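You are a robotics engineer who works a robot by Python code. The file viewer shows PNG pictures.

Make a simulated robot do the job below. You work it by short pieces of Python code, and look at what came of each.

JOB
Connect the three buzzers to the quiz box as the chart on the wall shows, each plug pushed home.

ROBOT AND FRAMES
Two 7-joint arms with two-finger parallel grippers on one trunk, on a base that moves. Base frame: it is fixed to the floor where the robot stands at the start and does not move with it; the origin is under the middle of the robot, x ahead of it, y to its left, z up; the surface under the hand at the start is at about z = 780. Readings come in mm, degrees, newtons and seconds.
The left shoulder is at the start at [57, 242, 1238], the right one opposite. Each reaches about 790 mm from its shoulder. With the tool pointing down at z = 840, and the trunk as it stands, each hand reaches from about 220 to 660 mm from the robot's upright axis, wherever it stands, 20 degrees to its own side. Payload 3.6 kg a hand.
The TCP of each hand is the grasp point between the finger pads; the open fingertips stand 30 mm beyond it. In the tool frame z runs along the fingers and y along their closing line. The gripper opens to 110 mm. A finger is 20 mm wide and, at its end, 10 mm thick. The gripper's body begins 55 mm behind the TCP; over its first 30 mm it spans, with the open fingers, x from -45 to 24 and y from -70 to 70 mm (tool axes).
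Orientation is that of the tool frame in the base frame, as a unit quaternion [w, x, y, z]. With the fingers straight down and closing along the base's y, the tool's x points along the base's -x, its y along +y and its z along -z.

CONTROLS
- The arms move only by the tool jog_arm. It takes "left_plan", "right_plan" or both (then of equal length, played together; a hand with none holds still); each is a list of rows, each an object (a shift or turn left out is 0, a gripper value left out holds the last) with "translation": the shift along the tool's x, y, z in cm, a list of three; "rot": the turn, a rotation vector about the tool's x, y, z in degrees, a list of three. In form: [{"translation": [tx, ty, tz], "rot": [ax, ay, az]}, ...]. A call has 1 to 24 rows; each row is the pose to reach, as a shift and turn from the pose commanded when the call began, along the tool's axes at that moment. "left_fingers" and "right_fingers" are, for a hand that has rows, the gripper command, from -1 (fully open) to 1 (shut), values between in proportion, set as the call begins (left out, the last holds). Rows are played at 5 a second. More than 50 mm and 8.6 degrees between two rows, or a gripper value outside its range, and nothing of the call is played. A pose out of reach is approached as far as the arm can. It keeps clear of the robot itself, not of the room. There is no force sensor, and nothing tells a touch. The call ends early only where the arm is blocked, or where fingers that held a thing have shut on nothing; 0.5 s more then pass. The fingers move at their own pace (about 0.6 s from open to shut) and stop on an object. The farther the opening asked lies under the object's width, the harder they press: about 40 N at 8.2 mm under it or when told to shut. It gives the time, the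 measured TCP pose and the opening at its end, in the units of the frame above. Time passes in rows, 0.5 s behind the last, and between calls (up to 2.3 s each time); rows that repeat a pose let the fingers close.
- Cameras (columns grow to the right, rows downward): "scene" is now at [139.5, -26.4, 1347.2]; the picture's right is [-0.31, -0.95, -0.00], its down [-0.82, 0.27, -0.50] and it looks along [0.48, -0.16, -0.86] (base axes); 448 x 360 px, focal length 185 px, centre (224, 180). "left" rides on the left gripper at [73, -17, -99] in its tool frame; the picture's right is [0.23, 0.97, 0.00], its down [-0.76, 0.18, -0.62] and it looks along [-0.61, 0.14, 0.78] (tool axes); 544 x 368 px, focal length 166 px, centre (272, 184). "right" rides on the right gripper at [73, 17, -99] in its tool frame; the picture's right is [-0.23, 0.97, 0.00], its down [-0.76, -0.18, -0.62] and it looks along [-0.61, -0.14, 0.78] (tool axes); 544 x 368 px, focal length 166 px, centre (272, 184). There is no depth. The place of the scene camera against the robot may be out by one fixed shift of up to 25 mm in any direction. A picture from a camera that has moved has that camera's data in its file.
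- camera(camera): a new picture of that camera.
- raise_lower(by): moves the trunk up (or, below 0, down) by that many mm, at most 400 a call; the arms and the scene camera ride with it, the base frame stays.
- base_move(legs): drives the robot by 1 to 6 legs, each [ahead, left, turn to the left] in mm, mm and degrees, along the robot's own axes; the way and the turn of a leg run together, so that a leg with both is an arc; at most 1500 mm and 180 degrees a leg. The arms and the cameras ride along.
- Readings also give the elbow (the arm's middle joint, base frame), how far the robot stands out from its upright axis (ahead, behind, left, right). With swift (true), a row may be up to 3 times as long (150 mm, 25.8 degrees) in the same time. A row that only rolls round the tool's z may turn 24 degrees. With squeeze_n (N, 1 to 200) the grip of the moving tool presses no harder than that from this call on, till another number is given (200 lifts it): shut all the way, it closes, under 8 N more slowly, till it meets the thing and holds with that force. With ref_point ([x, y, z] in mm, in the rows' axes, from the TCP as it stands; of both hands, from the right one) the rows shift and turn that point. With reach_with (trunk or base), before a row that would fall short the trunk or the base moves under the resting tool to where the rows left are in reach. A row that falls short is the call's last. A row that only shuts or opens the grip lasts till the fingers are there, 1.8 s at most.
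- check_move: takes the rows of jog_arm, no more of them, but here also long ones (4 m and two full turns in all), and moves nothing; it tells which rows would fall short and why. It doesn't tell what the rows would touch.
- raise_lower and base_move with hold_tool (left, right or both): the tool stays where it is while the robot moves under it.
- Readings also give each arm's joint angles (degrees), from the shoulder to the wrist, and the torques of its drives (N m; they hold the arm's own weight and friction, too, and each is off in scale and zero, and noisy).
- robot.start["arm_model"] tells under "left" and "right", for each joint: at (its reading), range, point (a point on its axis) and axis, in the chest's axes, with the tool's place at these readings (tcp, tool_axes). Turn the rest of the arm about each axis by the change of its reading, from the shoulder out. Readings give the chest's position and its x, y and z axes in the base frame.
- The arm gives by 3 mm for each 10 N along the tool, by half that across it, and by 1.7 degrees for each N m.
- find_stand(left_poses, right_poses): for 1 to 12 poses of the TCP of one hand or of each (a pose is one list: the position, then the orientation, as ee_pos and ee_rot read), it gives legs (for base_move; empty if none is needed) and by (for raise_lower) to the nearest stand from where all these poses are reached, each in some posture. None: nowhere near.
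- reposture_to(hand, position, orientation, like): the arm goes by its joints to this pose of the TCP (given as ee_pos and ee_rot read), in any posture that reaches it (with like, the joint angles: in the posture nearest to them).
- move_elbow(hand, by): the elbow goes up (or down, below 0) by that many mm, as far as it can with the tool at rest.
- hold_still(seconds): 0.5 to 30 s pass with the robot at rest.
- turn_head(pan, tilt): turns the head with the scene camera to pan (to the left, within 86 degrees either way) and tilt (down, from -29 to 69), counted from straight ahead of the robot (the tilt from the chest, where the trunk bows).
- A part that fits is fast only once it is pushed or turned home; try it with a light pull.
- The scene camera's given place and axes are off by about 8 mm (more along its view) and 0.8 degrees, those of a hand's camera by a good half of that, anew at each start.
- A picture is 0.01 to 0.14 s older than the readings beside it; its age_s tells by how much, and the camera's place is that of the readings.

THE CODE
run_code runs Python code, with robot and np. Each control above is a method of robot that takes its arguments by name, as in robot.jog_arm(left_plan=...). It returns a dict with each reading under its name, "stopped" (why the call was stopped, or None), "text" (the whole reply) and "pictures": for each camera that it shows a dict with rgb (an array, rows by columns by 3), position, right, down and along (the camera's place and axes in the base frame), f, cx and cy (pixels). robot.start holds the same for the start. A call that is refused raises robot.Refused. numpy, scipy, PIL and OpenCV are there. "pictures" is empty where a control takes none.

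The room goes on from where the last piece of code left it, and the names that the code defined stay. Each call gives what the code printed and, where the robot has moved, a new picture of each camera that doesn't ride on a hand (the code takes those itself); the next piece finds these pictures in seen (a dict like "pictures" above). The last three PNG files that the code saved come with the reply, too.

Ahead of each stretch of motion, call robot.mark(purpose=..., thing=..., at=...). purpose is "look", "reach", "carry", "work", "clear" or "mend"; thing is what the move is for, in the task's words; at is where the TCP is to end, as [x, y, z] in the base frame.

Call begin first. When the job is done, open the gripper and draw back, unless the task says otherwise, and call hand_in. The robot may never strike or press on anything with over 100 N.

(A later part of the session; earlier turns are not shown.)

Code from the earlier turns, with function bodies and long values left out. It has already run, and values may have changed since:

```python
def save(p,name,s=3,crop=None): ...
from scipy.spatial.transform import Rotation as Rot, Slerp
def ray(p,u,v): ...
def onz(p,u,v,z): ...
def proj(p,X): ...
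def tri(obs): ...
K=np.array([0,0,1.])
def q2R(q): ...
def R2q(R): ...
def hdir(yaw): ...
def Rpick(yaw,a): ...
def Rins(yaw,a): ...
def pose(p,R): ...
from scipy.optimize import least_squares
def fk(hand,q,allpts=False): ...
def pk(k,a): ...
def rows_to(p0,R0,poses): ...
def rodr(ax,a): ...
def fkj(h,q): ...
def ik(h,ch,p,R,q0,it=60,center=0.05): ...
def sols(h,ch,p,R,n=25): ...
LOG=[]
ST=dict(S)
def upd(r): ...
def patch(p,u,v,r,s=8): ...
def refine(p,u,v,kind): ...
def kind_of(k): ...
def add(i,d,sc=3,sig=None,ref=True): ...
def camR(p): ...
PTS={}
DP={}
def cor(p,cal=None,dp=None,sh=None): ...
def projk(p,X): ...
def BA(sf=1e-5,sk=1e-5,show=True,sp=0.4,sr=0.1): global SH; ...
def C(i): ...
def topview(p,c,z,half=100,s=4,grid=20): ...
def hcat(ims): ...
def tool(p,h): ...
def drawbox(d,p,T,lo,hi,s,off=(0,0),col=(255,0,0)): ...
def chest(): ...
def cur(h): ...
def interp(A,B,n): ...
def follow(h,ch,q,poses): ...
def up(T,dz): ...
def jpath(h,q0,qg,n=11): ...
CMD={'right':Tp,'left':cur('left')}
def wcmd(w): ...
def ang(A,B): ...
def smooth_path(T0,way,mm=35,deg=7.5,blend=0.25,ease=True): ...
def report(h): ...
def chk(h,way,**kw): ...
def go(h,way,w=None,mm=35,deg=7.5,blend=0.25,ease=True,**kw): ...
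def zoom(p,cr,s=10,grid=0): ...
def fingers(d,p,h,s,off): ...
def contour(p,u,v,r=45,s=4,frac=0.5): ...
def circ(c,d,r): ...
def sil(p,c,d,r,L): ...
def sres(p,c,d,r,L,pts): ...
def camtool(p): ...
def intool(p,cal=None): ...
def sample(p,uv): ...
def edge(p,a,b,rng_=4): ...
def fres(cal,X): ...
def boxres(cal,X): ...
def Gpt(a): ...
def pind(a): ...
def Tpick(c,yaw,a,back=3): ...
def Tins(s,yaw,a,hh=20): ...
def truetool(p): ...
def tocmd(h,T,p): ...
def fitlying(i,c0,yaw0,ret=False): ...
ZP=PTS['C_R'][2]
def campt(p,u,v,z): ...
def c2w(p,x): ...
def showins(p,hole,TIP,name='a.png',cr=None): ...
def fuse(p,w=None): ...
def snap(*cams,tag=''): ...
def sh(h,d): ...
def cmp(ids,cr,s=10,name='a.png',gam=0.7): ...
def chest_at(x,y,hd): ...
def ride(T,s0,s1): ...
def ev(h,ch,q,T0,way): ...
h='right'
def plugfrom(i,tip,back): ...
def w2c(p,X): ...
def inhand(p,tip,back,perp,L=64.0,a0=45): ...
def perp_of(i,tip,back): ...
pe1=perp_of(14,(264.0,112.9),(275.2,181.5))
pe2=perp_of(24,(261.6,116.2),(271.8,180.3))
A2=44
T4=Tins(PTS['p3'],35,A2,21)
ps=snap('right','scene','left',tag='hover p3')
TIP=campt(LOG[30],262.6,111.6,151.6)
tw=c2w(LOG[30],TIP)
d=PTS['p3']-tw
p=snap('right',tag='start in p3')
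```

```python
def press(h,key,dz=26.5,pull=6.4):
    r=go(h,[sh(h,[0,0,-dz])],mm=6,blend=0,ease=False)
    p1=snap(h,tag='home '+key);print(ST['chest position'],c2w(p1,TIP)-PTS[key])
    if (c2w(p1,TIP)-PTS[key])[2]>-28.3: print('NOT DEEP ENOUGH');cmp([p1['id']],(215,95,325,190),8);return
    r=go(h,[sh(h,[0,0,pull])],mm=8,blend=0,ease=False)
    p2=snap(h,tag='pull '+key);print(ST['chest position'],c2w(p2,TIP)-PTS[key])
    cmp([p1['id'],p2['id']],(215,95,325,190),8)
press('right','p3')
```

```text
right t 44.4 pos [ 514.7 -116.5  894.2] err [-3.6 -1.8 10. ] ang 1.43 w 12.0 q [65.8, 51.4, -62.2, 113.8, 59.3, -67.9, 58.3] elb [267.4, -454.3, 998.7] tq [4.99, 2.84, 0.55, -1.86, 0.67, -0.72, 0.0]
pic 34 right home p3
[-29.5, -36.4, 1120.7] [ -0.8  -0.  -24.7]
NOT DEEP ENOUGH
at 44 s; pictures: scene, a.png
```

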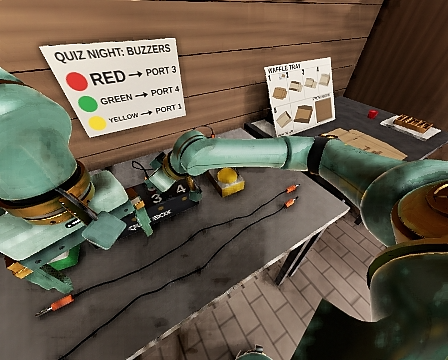

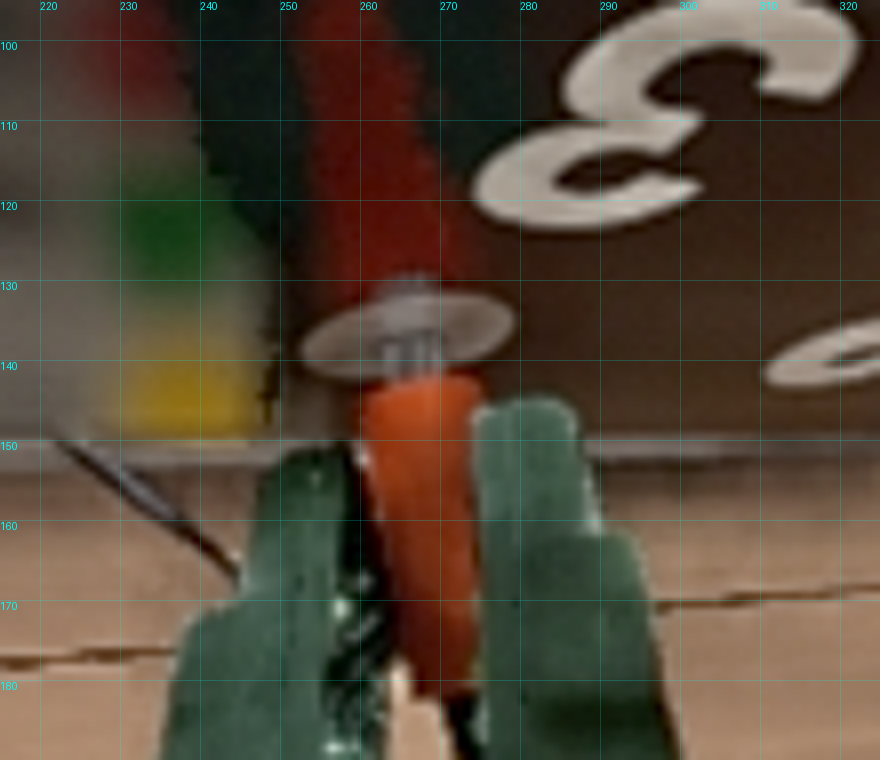

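```python
def wrench(h,i0,i1,pt=None):
    s0,s1=LOG[i0]['st'],LOG[i1]['st'];Rc_=np.array(s1['chest axes']).T;pc_=np.array(s1['chest position'])
    a,B,pts,axs=fkj(h,s1[h+'_joint angles']);dt=np.array(s1[h+'_joint torques'])-s0[h+'_joint torques']
    for nm,x in(('plug',Gpt(45)+pind(45)*25),('cam',np.array([100,17 if h=='right' else -17,-95])),('body',np.array([24,0,-55]))):
        P_=a+B@x;J=np.cross(axs,P_-pts)/1000;F,res,_,_=np.linalg.lstsq(J,-dt,rcond=None)
        with np.printoptions(precision=2):print(nm,'F',Rc_@F,'res',J@F+dt)
wrench('right',33,34);wrench('right',30,34);print('red:');wrench('right',19,20);wrench('right',19,21)
ps=snap('left','scene',tag='stuck');im,d=zoom(ps[0],(0,90,160,260),6);im.save('a.png');im,d=zoom(ps[1],(120,120,240,220),8);im.save('b.png');save(LOG[34],'right.png',2)
T=truetool(LOG[34]);print('rot err (world, deg)',np.degrees(Rot.from_matrix(T[1]@CMD[h][1].T).as_rotvec()),'in tool',np.degrees(Rot.from_matrix(CMD[h][1].T@T[1]).as_rotvec()),C(34)['position'])
```

```text
plug F [-3.79 -3.6  18.56] res [-0.14 -0.02  0.18 -0.02  0.07  0.02 -0.  ]
cam F [ 0.25 -1.47 24.28] res [ 0.2  -0.24 -0.   -0.78  1.57 -0.65  0.16]
body F [-2.84 -2.85 20.99] res [ 0.04 -0.09  0.1  -0.15  0.58 -0.31 -0.01]
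plug F [-6.29 -4.27 18.83] res [ 0.03 -0.03 -0.02  0.    0.   -0.09 -0.07]
cam F [-2.52 -1.97 24.55] res [ 0.35 -0.26 -0.19 -0.75  1.5  -0.75  0.17]
body F [-5.58 -3.47 21.03] res [ 0.19 -0.09 -0.1  -0.1   0.44 -0.42 -0.06]
red:
plug F [-5.45 -2.12 11.41] res [ 0.08  0.05 -0.08  0.03  0.02  0.1   0.02]
cam F [-3.32 -0.98 15.62] res [-0.63 -0.48  0.25 -0.09 -0.17 -0.57  0.27]
body F [-5.12 -1.53 12.75] res [-0.12 -0.05  0.08  0.   -0.1  -0.05  0.04]
plug F [ 1.51 -2.11 -4.68] res [ 0.23  0.1  -0.16  0.04 -0.03  0.1   0.05]
cam F [ 0.41 -3.42 -5.78] res [ 0.47  0.28 -0.16  0.17 -0.13  0.08 -0.31]
body F [ 1.51 -2.93 -5.39] res [ 0.37  0.14 -0.21  0.02  0.05  0.13  0.  ]
pic 35 left stuck
pic 36 scene stuck
rot err (world, deg) [ 0.6 -1.2 -0. ] in tool [ 0.1 -1.3 -0.1] [ 405.3 -171.5  907.5]
at 44 s; pictures: a.png, b.png, right.png
```

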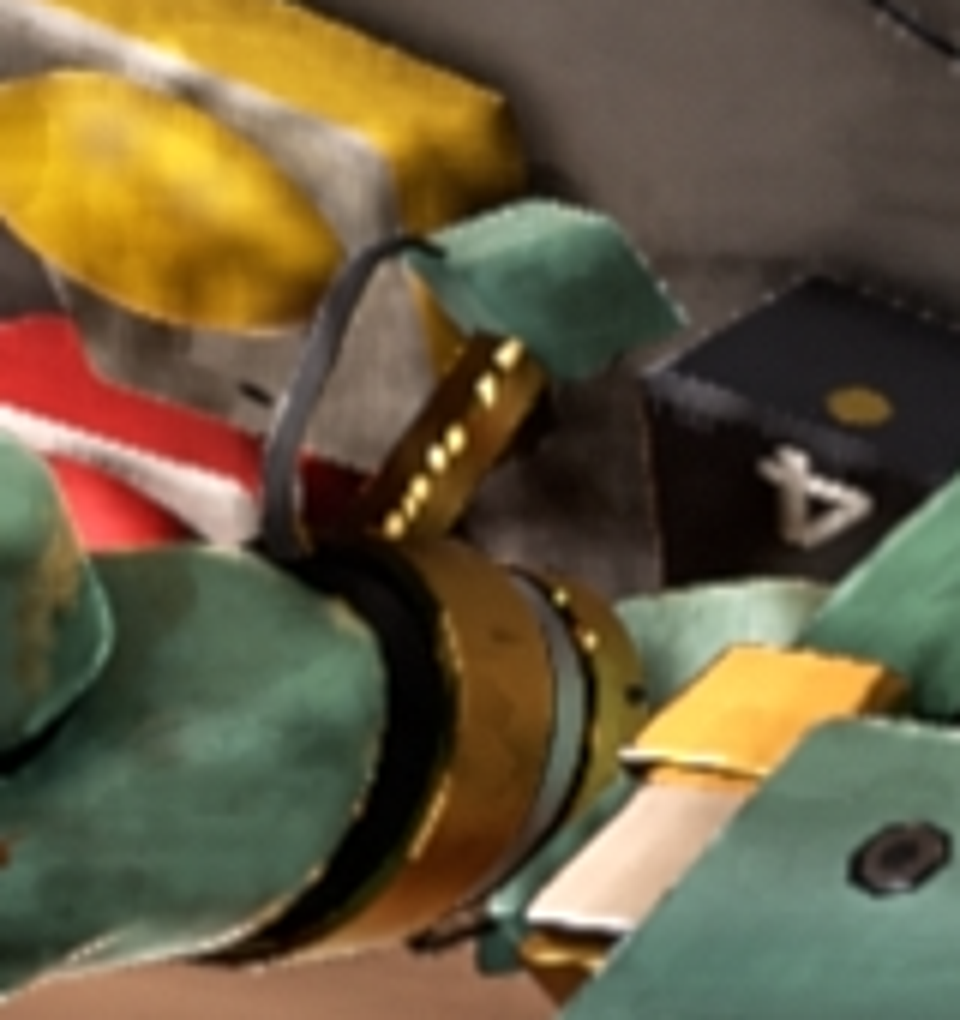

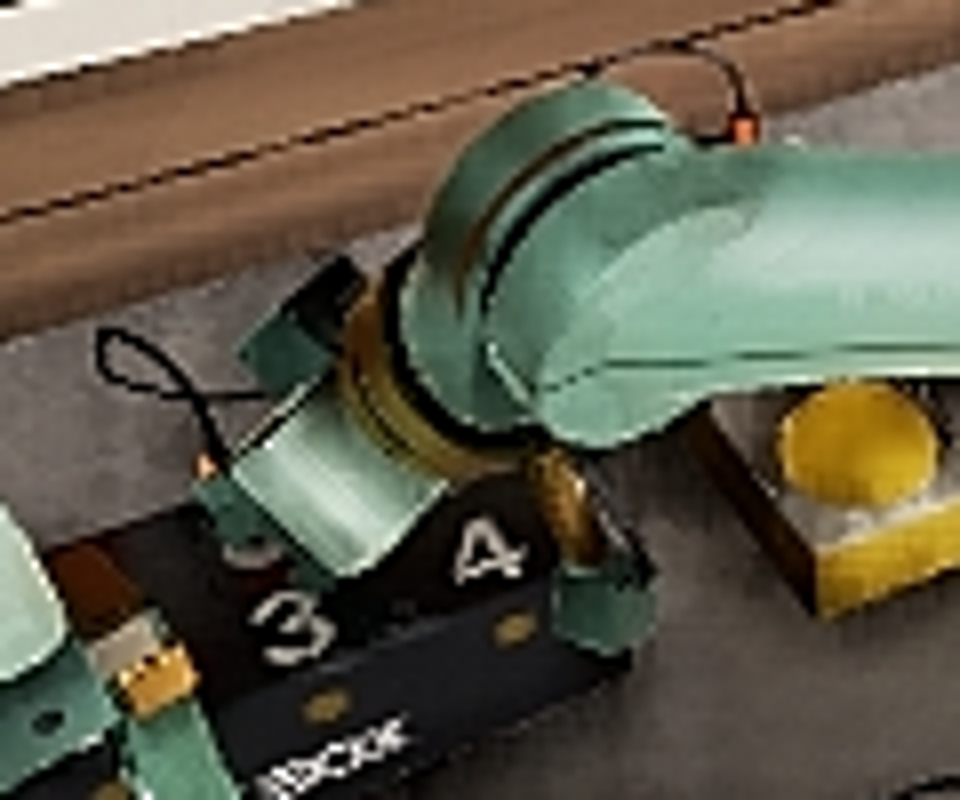

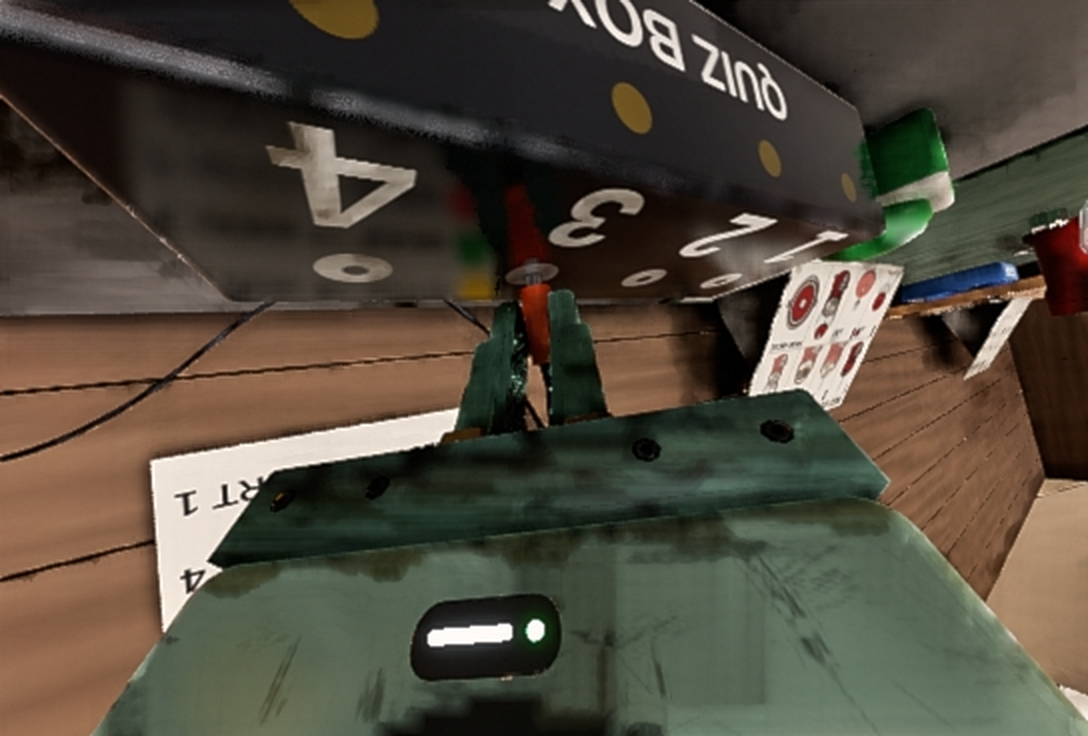

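```python
r=go(h,[sh(h,-hdir(35)*2.5-K*3.5)],mm=2.5,blend=0,ease=False)
p=snap(h,tag='home p3');print(ST['chest position'],c2w(p,TIP)-PTS['p3']);wrench(h,30,p['id'])
cmp([34,p['id']],(215,95,325,190),8)
```

```text
right t 45.1 pos [ 513.2 -116.8  888.1] err [-3.  -0.7  7.4] ang 1.07 w 12.0 q [65.1, 51.5, -62.3, 113.7, 58.5, -67.4, 58.4] elb [266.7, -451.2, 998.9] tq [6.51, 3.15, 1.9, -0.06, 0.71, -0.6, 0.0]
pic 37 right home p3
[-28.1, -36.7, 1120.1] [ -2.3  -0.6 -30.5]
plug F [-0.85 -1.64 12.91] res [-0.   -0.04 -0.02  0.05 -0.12 -0.13 -0.08]
cam F [ 2.05 -0.11 16.99] res [ 0.25 -0.21 -0.15 -0.47  0.96 -0.6   0.03]
body F [-0.02 -1.1  14.8 ] res [ 0.14 -0.08 -0.08 -0.06  0.29 -0.38 -0.09]
at 45 s; pictures: scene, a.png
```

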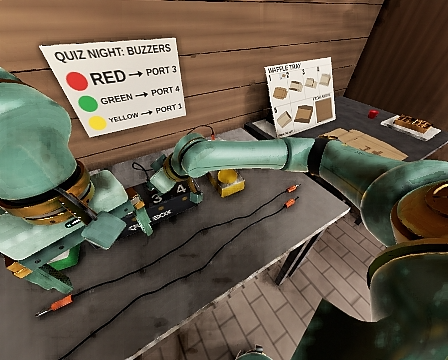

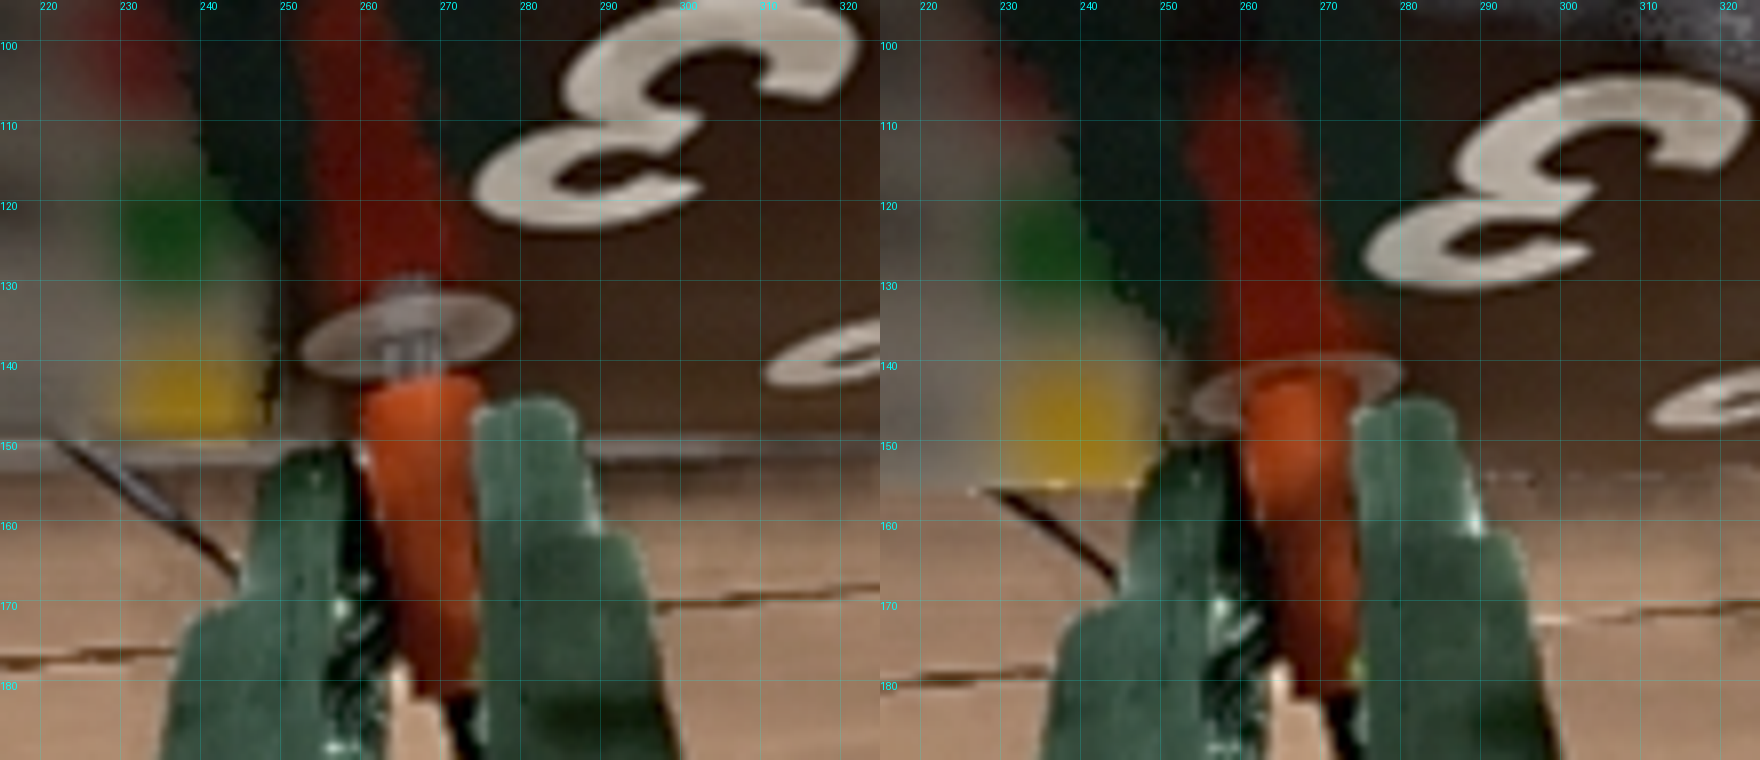

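```python
r=go(h,[sh(h,-hdir(35)*0.8+K*9.8)],mm=6,blend=0,ease=False)
p=snap(h,tag='pull p3');print(ST['chest position'],c2w(p,TIP)-PTS['p3']);wrench(h,30,p['id'])
cmp([37,p['id']],(215,95,325,190),8);save(p,'right.png',2)
```

```text
right t 45.8 pos [ 514.5 -116.6  889. ] err [-1.1 -0.  -1.5] ang 0.10 w 12.0 q [66.0, 51.4, -62.5, 113.7, 60.8, -68.9, 58.3] elb [269.8, -452.7, 1000.2] tq [15.6, 4.1, 9.24, 2.13, -0.91, 0.14, -0.02]
pic 38 right pull p3
[-27.1, -35.6, 1121.3] [ -2.5  -0.8 -30.1]
plug F [-0.43  1.27 -4.89] res [ 0.22 -0.02 -0.25  0.02 -0.02 -0.16 -0.07]
cam F [-1.88  0.97 -6.37] res [ 0.1   0.03 -0.18  0.2  -0.42  0.01  0.01]
body F [-0.94  1.19 -5.6 ] res [ 0.16  0.   -0.24  0.06 -0.21 -0.1  -0.05]
at 46 s; pictures: scene, a.png, right.png
```

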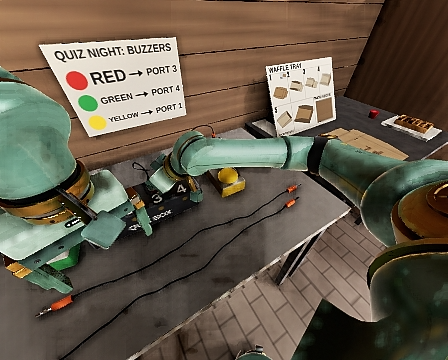

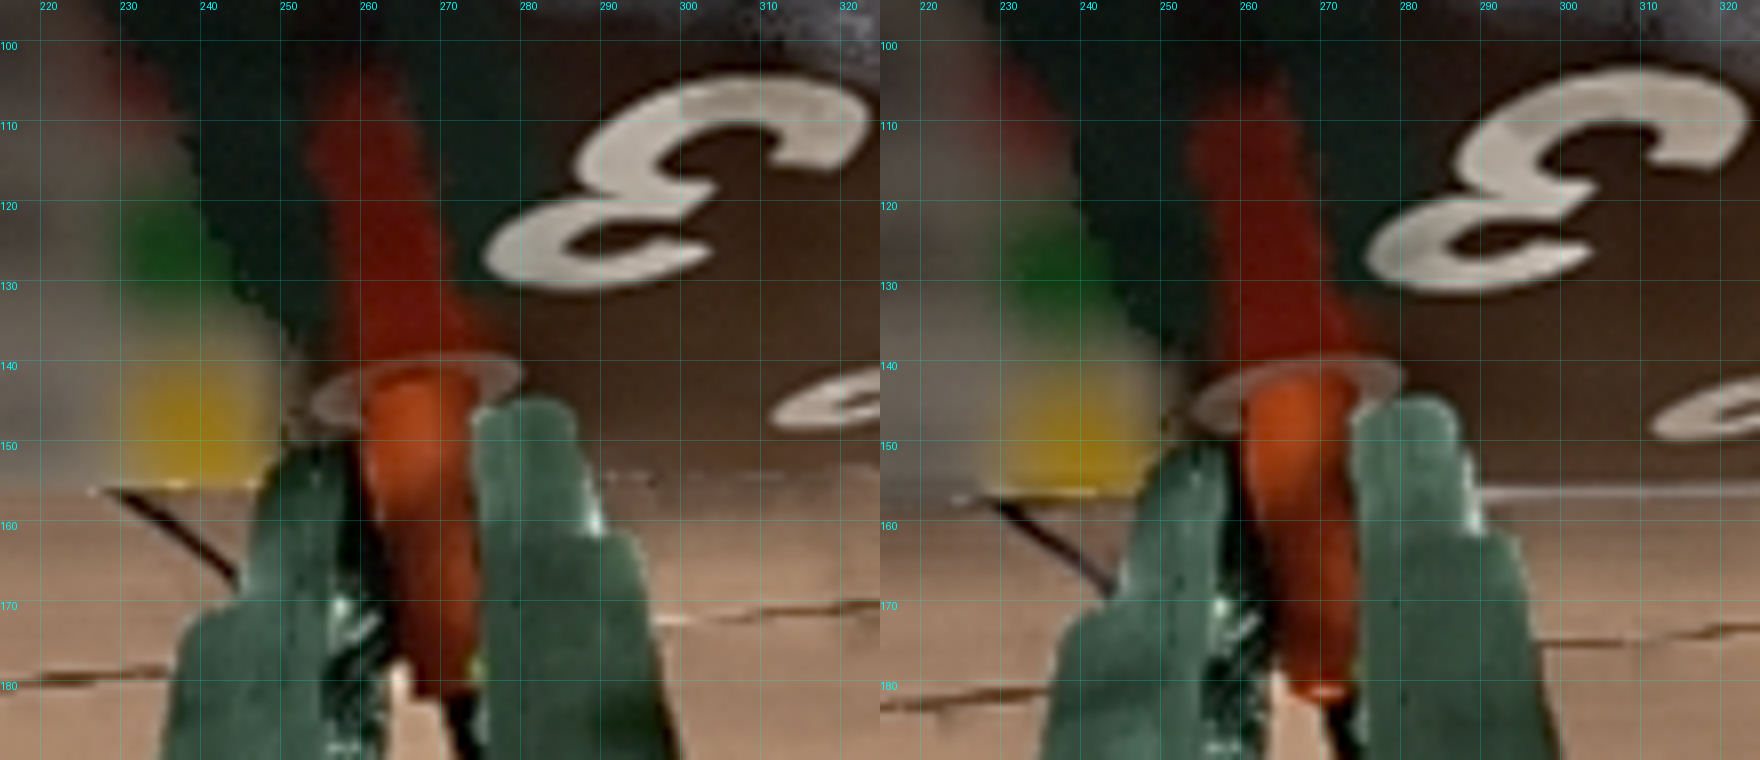

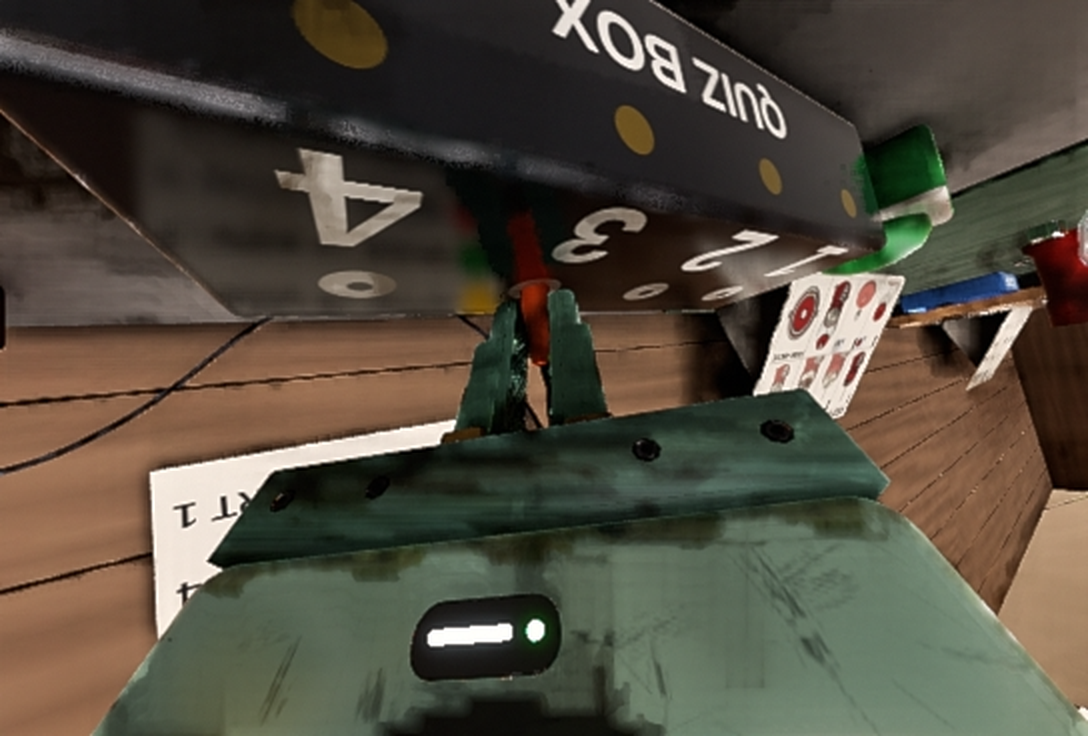

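```python
A=45
robot.mark(purpose='clear',thing="plug in port 3",at=[float(v) for v in CMD[h][0]-K*1.5])
r=go(h,[sh(h,[-0.5,0,-1.5])],w=36)
T5=Tpick(PTS['B_R'],-93,A)
Wa=(CMD[h][0]-hdir(35)*55+K*45,CMD[h][1]);Wc=(T5[0]+np.array([15,30,105]),T5[1])
way=[Wa,Wc,(T5[0]+np.array([0,5,45]),T5[1])]
for p_,R_ in smooth_path(CMD[h],way,mm=42,deg=8.2)[::2]: print(p_,'wrist',p_-R_[:,2]*190,'cam',p_+R_@np.array([90,17,-110]),'tip',p_+R_[:,2]*30)
robot.mark(purpose='reach',thing="plug of the middle lead, for port 4",at=[float(v) for v in T5[0]])
r=go(h,way,mm=42,deg=8.2)
p=snap('right',tag='pre B_R');save(p,'right.png',2);print(ST['chest position'])
cmp([p['id']],(215,95,335,205),9);p=snap('scene',tag='C done');save(p,'scene.png',3)
```

```text
right t 47.1 pos [ 512.6 -117.5  888.8] err [-2.5 -0.9 -0.2] ang 0.24 w 35.8 q [65.9, 51.6, -62.5, 114.0, 60.8, -69.1, 58.4] elb [269.4, -452.5, 1000.7] tq [12.11, 3.16, 7.46, 2.74, -0.37, 0.21, 0.06]
[ 502.  -125.8  902. ] wrist [ 390.1 -204.1 1034. ] cam [ 376.2 -193.1  913.7] tip [ 519.7 -113.4  881.1]
[ 463.6 -167.7  932.4] wrist [ 361.8 -238.5 1076.3] cam [ 341.8 -238.9  956.4] tip [ 479.7 -156.5  909.6]
[ 446.4 -217.6  929.6] wrist [ 370.6 -263.  1097.8] cam [ 337.6 -292.7  984.5] tip [ 458.4 -210.4  903.1]
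[ 429.4 -267.6  926.5] wrist [ 378.9 -280.2 1109.2] cam [ 337.6 -338.1 1010.6] tip [ 437.4 -265.6  897.6]
[ 412.4 -317.6  923.3] wrist [ 384.5 -292.7 1109.6] cam [ 339.9 -375.4 1032.4] tip [ 416.9 -321.6  893.9]
[ 395.5 -367.6  920.2] wrist [ 385.5 -303.4 1098.7] cam [ 343.2 -405.5 1048. ] tip [ 397.  -377.8  892. ]
[ 378.5 -417.6  917.1] wrist [ 380.5 -315.4 1077.2] cam [ 345.8 -430.  1055.9] tip [ 378.1 -433.8  891.8]
[ 361.3 -465.1  904.4] wrist [ 368.1 -333.2 1041.1] cam [ 343.8 -452.3 1045.9] tip [ 360.2 -485.9  882.9]
[ 347.5 -489.6  854.1] wrist [ 354.5 -355.5  988.5] cam [ 331.3 -474.6  995.6] tip [ 346.4 -510.8  832.9]
right t 51.6 pos [ 346.7 -492.3  855. ] err [-0.8 -2.7  0.9] ang 0.16 w 35.8 q [77.1, 83.4, -88.9, 121.2, 103.6, -140.1, 19.8] elb [166.6, -553.8, 1089.7] tq [7.34, 5.18, 6.27, 1.04, -0.3, -0.62, 0.01]
pic 39 right pre B_R
[-28.1, -35.9, 1120.4]
pic 40 scene C done
at 52 s; pictures: scene, right.png, a.png, scene.png
```

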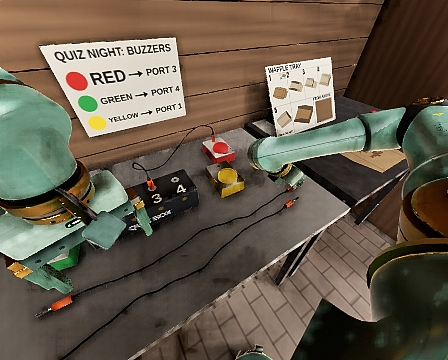

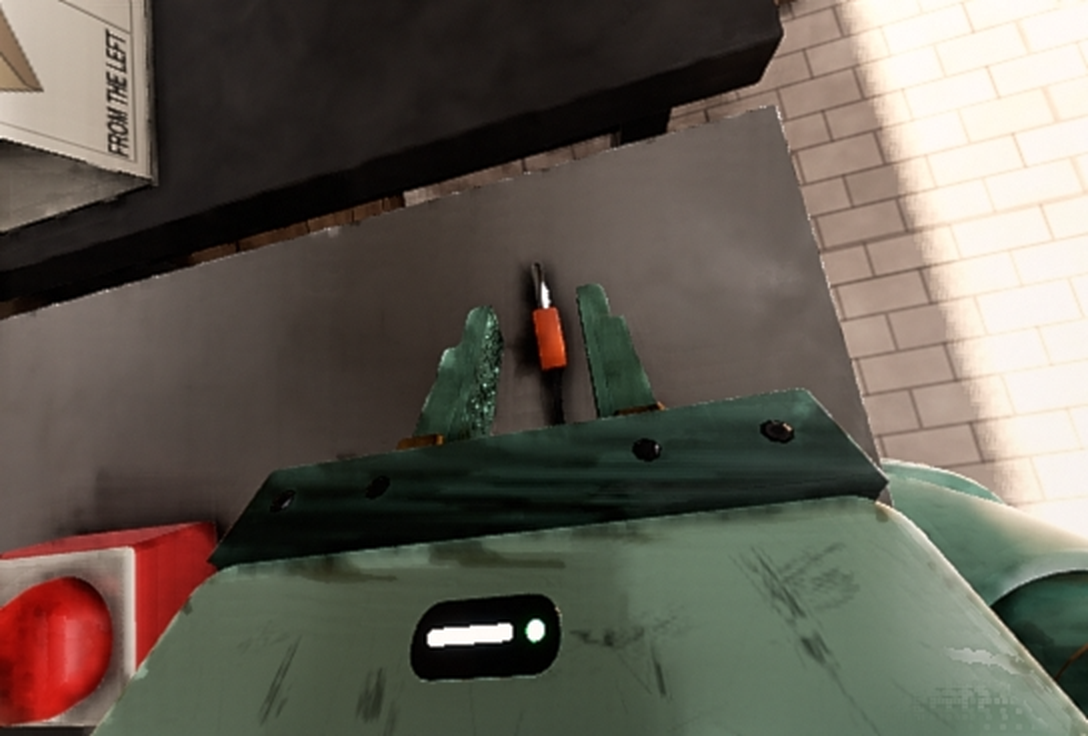

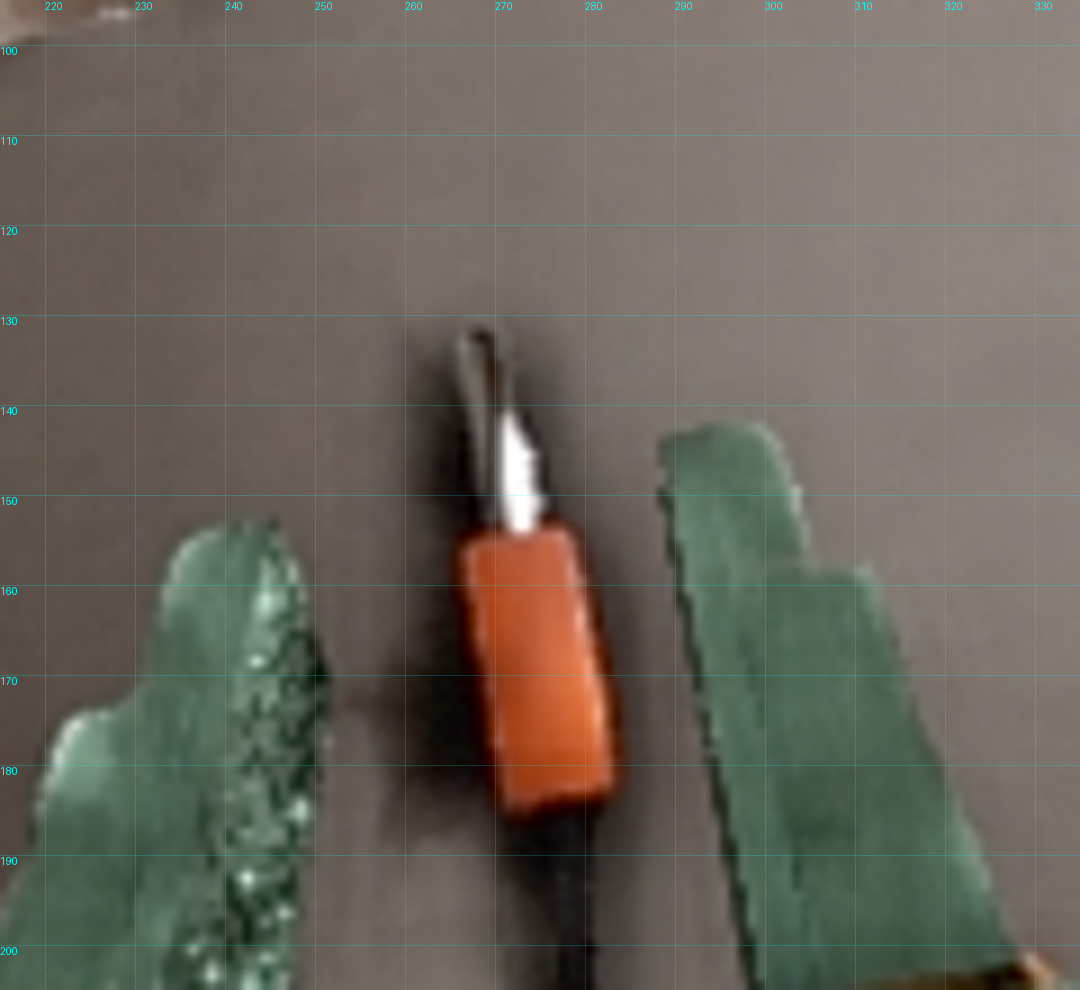

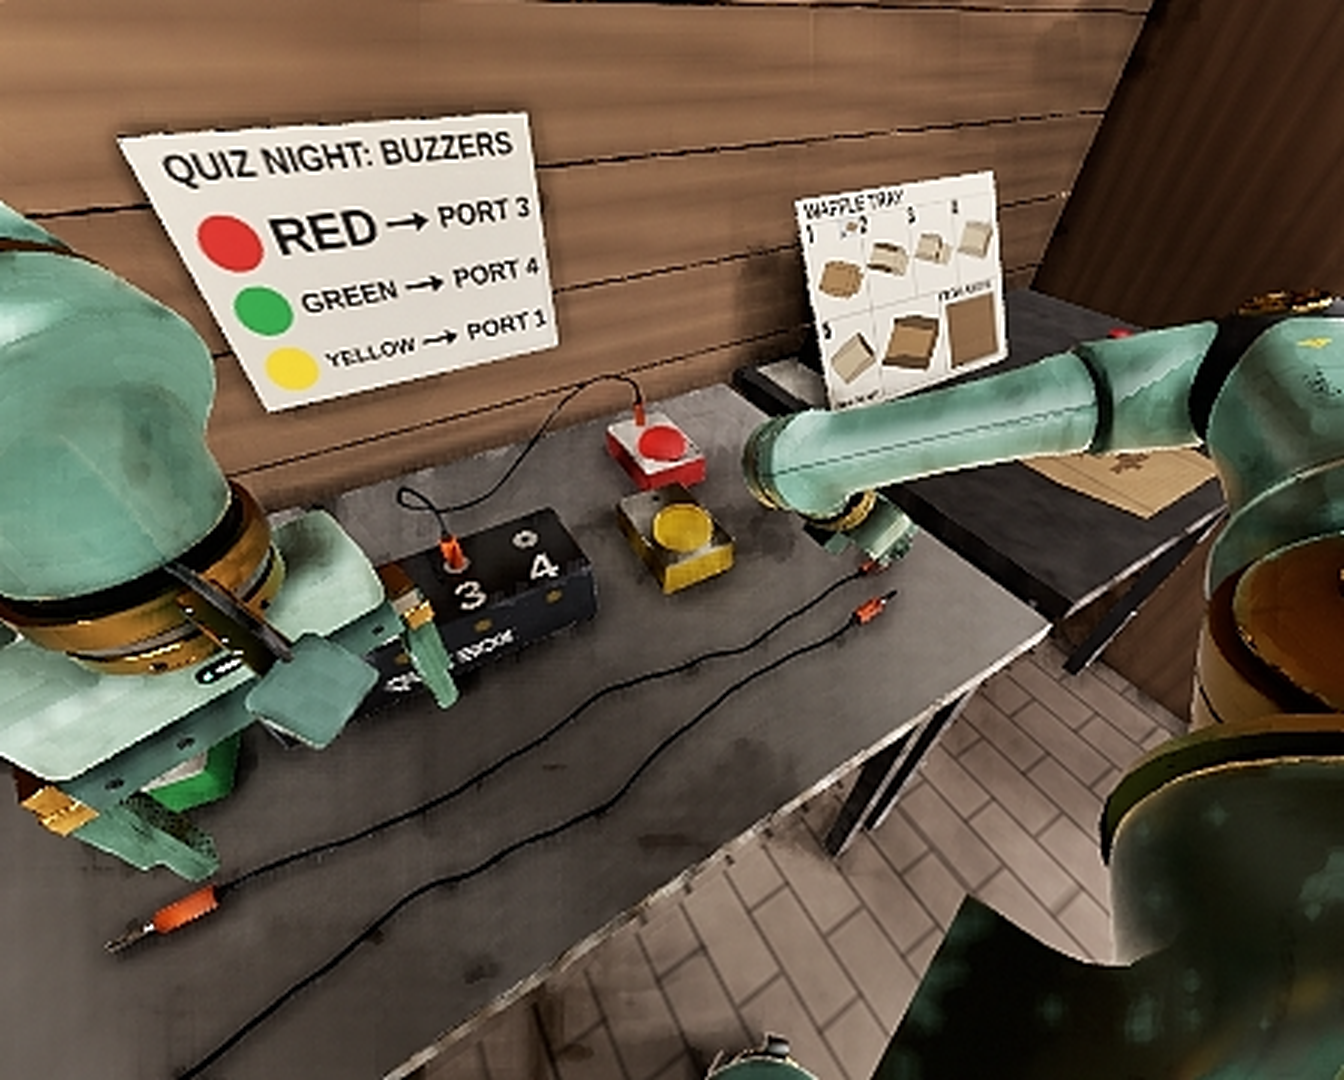

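```python
print(truetool(LOG[39])[0]-CMD[h][0])
CMD[h]=(CMD[h][0]+np.array([-1.0,-1.3,0.4]),CMD[h][1])
ZP=PTS['C_R'][2];print(ZP)
c,yaw=plugfrom(39,(268.1,131.0),(277.3,185.0))
T5=Tpick(c,yaw,A,back=4);print(T5[0])
r=go(h,[up(T5,20),up(T5,-0.3)],mm=20)
p=snap('right',tag='at B_R');t=truetool(p)[0];print(t,ST['chest position'])
assert np.linalg.norm(t-T5[0])<3
r=go(h,[CMD[h]] if False else [sh(h,[0,0,-0.05])],w=0)
p2=snap('right',tag='closed B_R');print(truetool(p2)[0],ST['chest position'])
cmp([p['id'],p2['id']],(235,100,305,195),10)
```

```text
[-1.2 -2.4  1.6]
787.711143796286
plug [ 347.4 -511.5  787.7] yaw -92.9 len 65.7 tip [ 345.  -559.3  787.7]
[ 348.3 -493.4  809.4]
right t 52.9 pos [ 347.4 -494.4  809.2] err [-0.9 -1.   0.1] ang 0.22 w 35.8 q [71.5, 80.1, -90.7, 116.5, 93.6, -130.5, 16.1] elb [177.5, -547.8, 1074.6] tq [6.42, 5.55, 5.57, 0.81, -0.38, -0.49, -0.02]
pic 41 right at B_R
[ 346.9 -494.1  809.7] [-28.2, -35.9, 1120.4]
right t 53.4 pos [ 347.4 -494.   808.9] err [-0.9 -0.6 -0.1] ang 0.22 w 11.8 q [71.5, 80.0, -90.7, 116.5, 93.6, -130.5, 16.2] elb [177.4, -547.7, 1076.8] tq [6.97, 5.49, 5.7, 1.32, -0.27, -0.67, 0.04]
pic 42 right closed B_R
[ 346.9 -493.7  809.3] [-28.1, -35.9, 1120.4]
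at 53 s; pictures: scene, a.png
```

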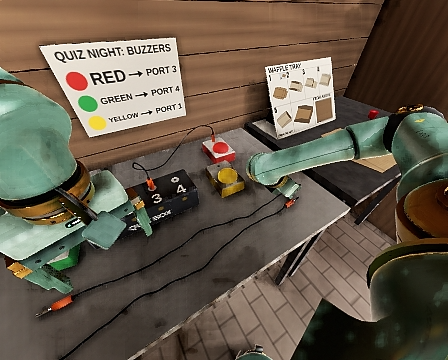

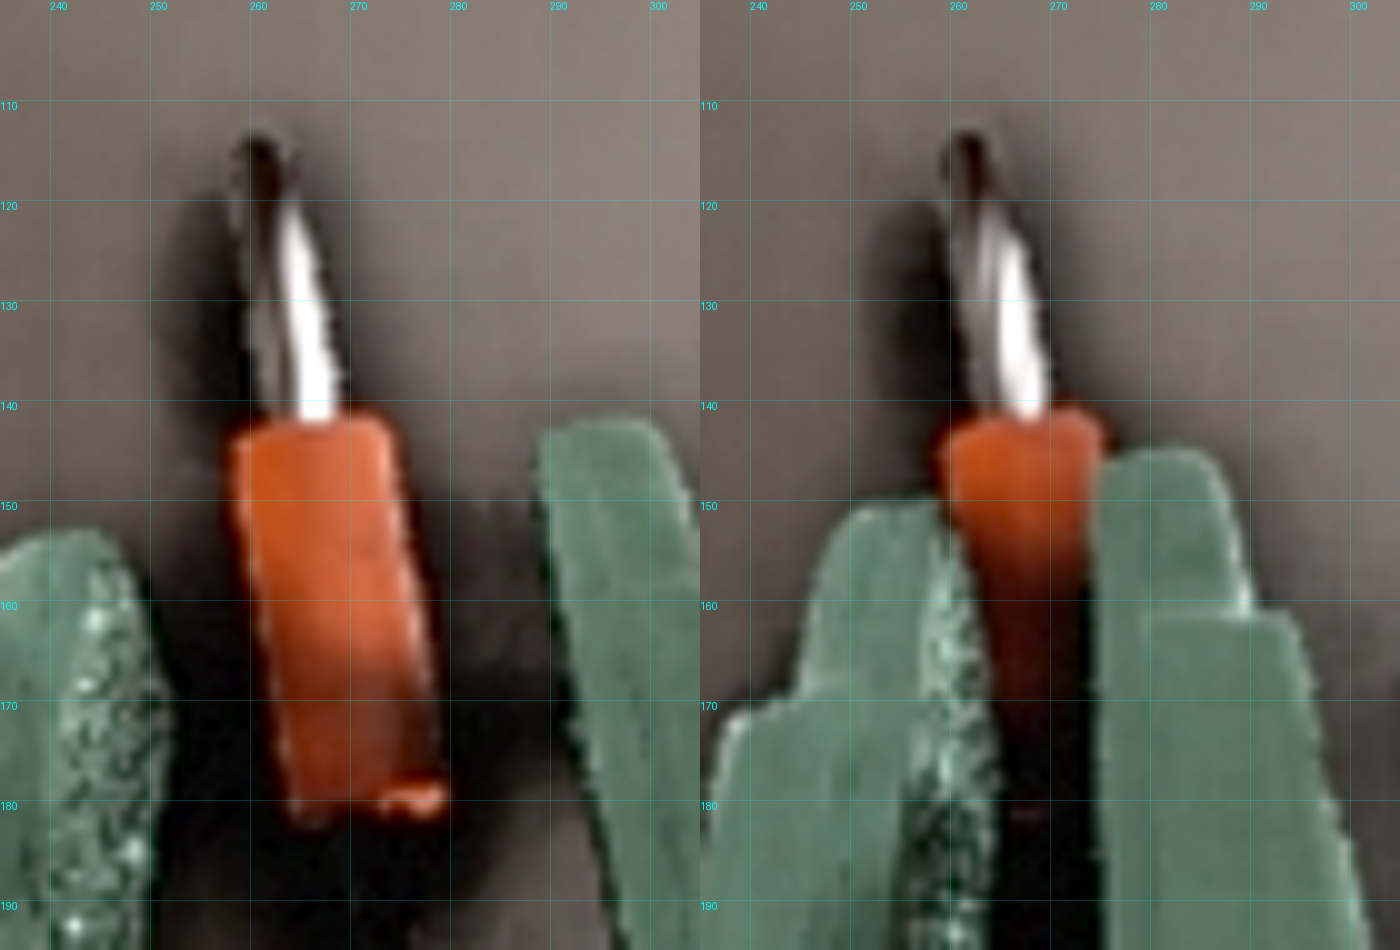

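```python
def carry(h,key,yaw,a=44.5,lift=85,mid=None,show=False):
    T0=CMD[h];Tb=Tins(PTS[key],yaw,a,21)
    way=[(T0[0]+K*lift+0.06*(Tb[0]-T0[0])*[1,1,0],interp(T0,Tb,12)[0][1])]+(mid or [])+[(up(Tb,85)[0]-0.05*(Tb[0]-T0[0])*[1,1,0],Tb[1]),up(Tb,45)]
    if show:
        for p_,R_ in smooth_path(T0,way,mm=38,deg=8)[::2]: print(p_,'wrist',p_-R_[:,2]*190,'cam',p_+R_@np.array([90,17 if h=='right' else -17,-110]),'tip',p_+R_@(Gpt(45)+pind(45)*51))
    return Tb,way
Tb,way=carry(h,'p4',35,show=True)
assert chk(h,way+[Tb],mm=45,deg=8.4)
robot.mark(purpose='carry',thing="green buzzer's plug to port 4",at=[float(v) for v in Tb[0]])
r=go(h,way,mm=38,deg=8)
p=snap(h,tag='hover p4');print(ST['chest position'],truetool(p)[0]-CMD[h][0],proj(cor(p),PTS['p4']))
cmp([30,p['id']],(235,70,305,200),8);save(p,'right.png',2)
```

```text
[ 350.3 -489.7  826. ] wrist [ 357.  -358.8  963.5] cam [ 332.4 -477.8  967.5] tip [ 346.5 -554.2  802.7]
[ 360.  -471.9  888.2] wrist [ 364.6 -356.7 1039.2] cam [ 333.9 -473.9 1028.9] tip [ 354.4 -533.3  857.9]
[ 382.4 -430.3  907.1] wrist [ 379.1 -347.6 1078.1] cam [ 339.7 -456.5 1041.2] tip [ 375.2 -483.7  864.6]
[ 406.7 -385.4  920.3] wrist [ 389.1 -339.6 1103.8] cam [ 344.9 -433.3 1040.2] tip [ 400.  -427.8  866.7]
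[ 430.9 -340.6  933.4] wrist [ 394.3 -331.5 1119.7] cam [ 350.2 -404.4 1032.9] tip [ 427.3 -370.   871.5]
[ 455.1 -295.7  946.6] wrist [ 396.1 -320.6 1125.4] cam [ 356.8 -368.6 1020.8] tip [ 456.7 -311.3  879.7]
[ 479.4 -250.9  959.7] wrist [ 395.9 -304.7 1121.7] cam [ 366.1 -325.4 1005.6] tip [ 488.  -252.5  891.6]
[ 503.  -207.2  968.7] wrist [ 396.2 -281.8 1107. ] cam [ 378.9 -276.2  986.8] tip [ 519.6 -196.5  902.9]
[ 514.9 -185.1  934.5] wrist [ 403.9 -262.9 1067.6] cam [ 389.2 -252.4  947.4] tip [ 533.1 -172.4  869.5]
17 rows: every row is in reach
right t 57.3 pos [ 513.2 -187.3  935.6] err [-1.7 -2.2  1.1] ang 0.30 w 11.8 q [75.6, 65.7, -67.2, 117.5, 73.4, -62.5, 50.7] elb [239.3, -506.4, 1055.7] tq [10.62, 4.41, 7.25, 1.63, -0.26, 0.31, 0.01]
pic 43 right hover p4
[-28.1, -35.9, 1120.3] [-2.  -1.3  2.2] [259.2  96.2]
at 57 s; pictures: scene, a.png, right.png
```

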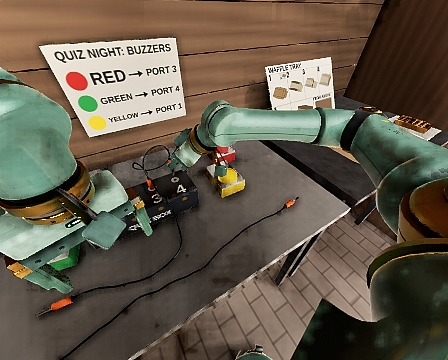

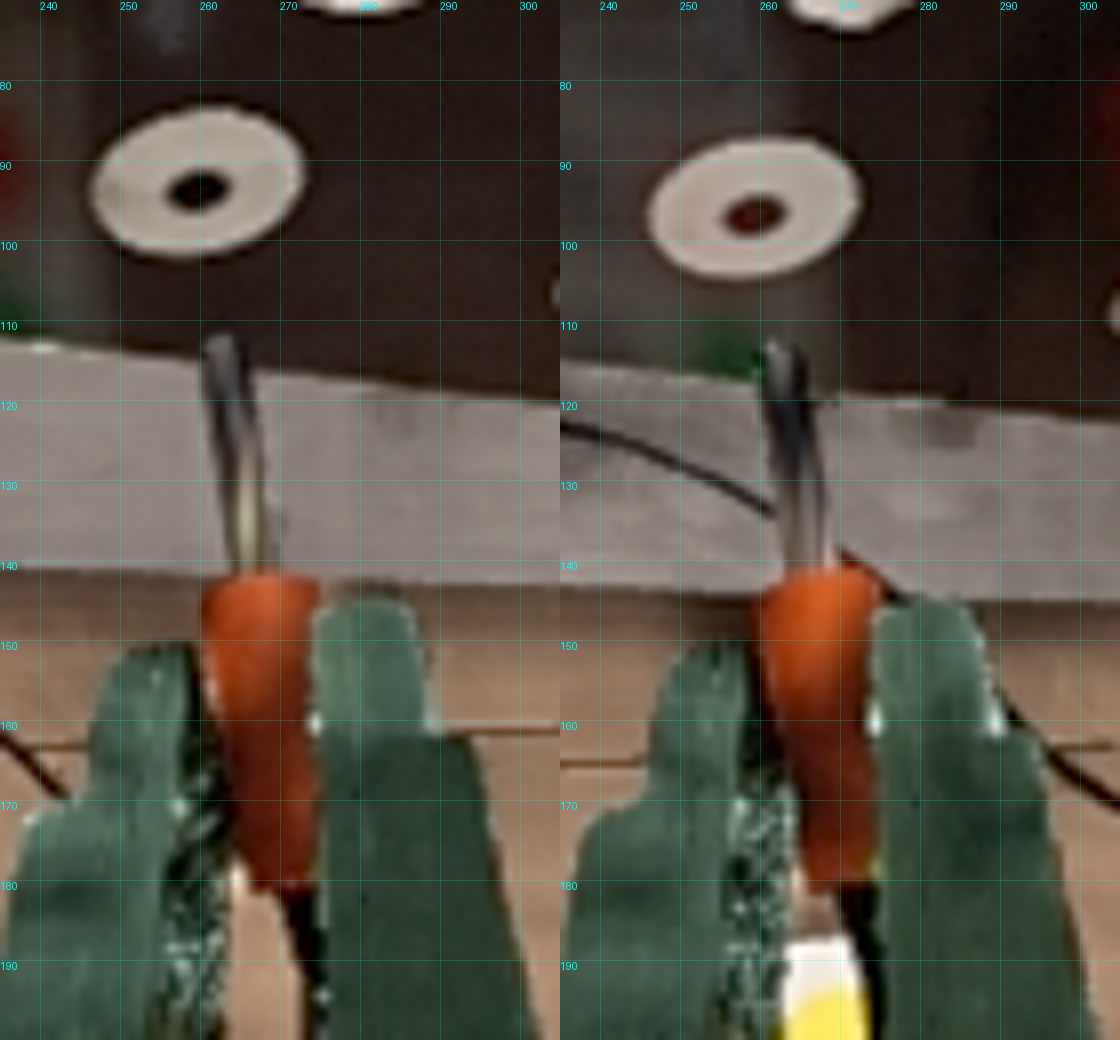

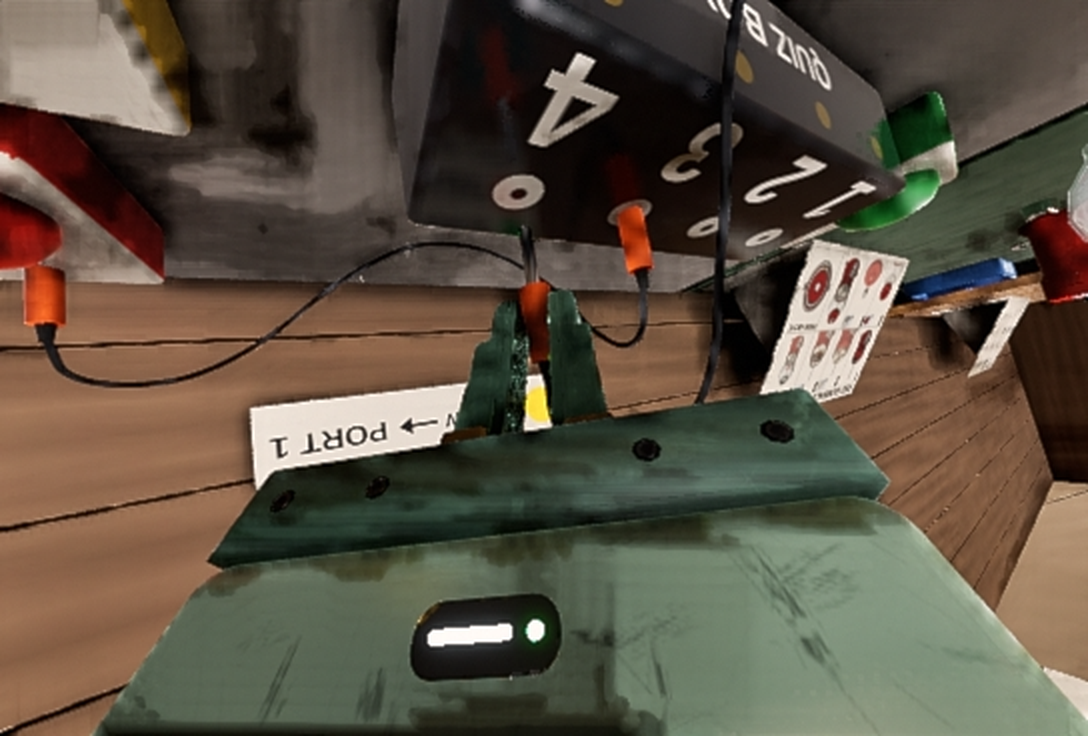

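```python
add(43,dict(p4=(518.7,194),p1=(763,237),l2=(823,115),l1=(877,147)),sc=2)
BA(sp=0.5,show=['p4']);print(DP[43])
pe=perp_of(41,(261.0,113.2),(272.0,181.3));inhand(LOG[43],(262.4,112.2),181.2,pe)
TIP=campt(LOG[43],262.4,112.2,152.4);tw=c2w(LOG[43],TIP);d=PTS['p4']-tw;print(d,'true-cmd',truetool(LOG[43])[0]-CMD[h][0])
assert np.linalg.norm(d[:2])<4
robot.mark(purpose='work',thing="green buzzer's plug into port 4",at=[float(v) for v in CMD[h][0]+d-K*30])
r=go(h,[sh(h,d+K*6),sh(h,d-K*8)],mm=7,blend=0,ease=False)
p=snap('right',tag='start in p4');print(ST['chest position'],c2w(p,TIP)-PTS['p4']);wrench(h,43,p['id'])
showins(p,PTS['p4'],TIP)
```

```text
cost 129 dof 276
scene [-13.73   7.48   8.97  -1.27   0.45  -0.01] [ 0. -0.] +- [3.63 3.62 4.49 0.13 0.11 0.09]
left [-0.56 -4.38  0.35 -0.08 -0.23 -0.56] [-0. -0.] +- [0.44 0.73 0.6  0.13 0.09 0.07]
right [ 1.56 -0.06  0.43 -0.41  0.45 -0.04] [0. 0.] +- [0.31 0.4  0.39 0.08 0.06 0.06]
sh [0.27 4.31 3.85] dp rms [0.18 0.27 0.24 0.05 0.04 0.03]
p4 [ 532.69 -172.63  854.6 ] [0.37 0.29 0.41]
  res 2 C_L [-1.51  0.16]
  res 7 A_L [0.37 1.55]
[-0.1 -0.3 -0.1  0.1 -0.  -0. ]
len 63.9 g [-5.9 -1.2 25.2]
in hand [-6.  25.1 43.6  0.4] tip cam [ -8.8 -65.3 151.4] res [-0.1  0.1 -0.  -0.   0.4]
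[  2.2   0.7 -16.8] true-cmd [-2.2 -1.4  1.8]
right t 58.6 pos [ 514.8 -184.2  918.1] err [-2.3  0.2  8.4] ang 0.81 w 11.8 q [74.6, 65.1, -69.9, 116.6, 68.0, -58.7, 51.9] elb [238.6, -506.2, 1053.8] tq [4.54, 3.44, 1.33, 0.44, 0.67, -0.69, -0.04]
pic 44 right start in p4
[-28.9, -36.0, 1120.7] [ 0.3  2.  -0.3]
plug F [-1.75 -1.94 13.65] res [ 0.24 -0.04 -0.22 -0.    0.05 -0.16 -0.06]
cam F [ 1.56 -0.36 18.02] res [ 0.44 -0.3  -0.4  -0.47  0.99 -0.81  0.06]
body F [-0.89 -1.37 15.56] res [ 0.35 -0.11 -0.29 -0.08  0.37 -0.48 -0.06]
at 59 s; pictures: scene, a.png
```

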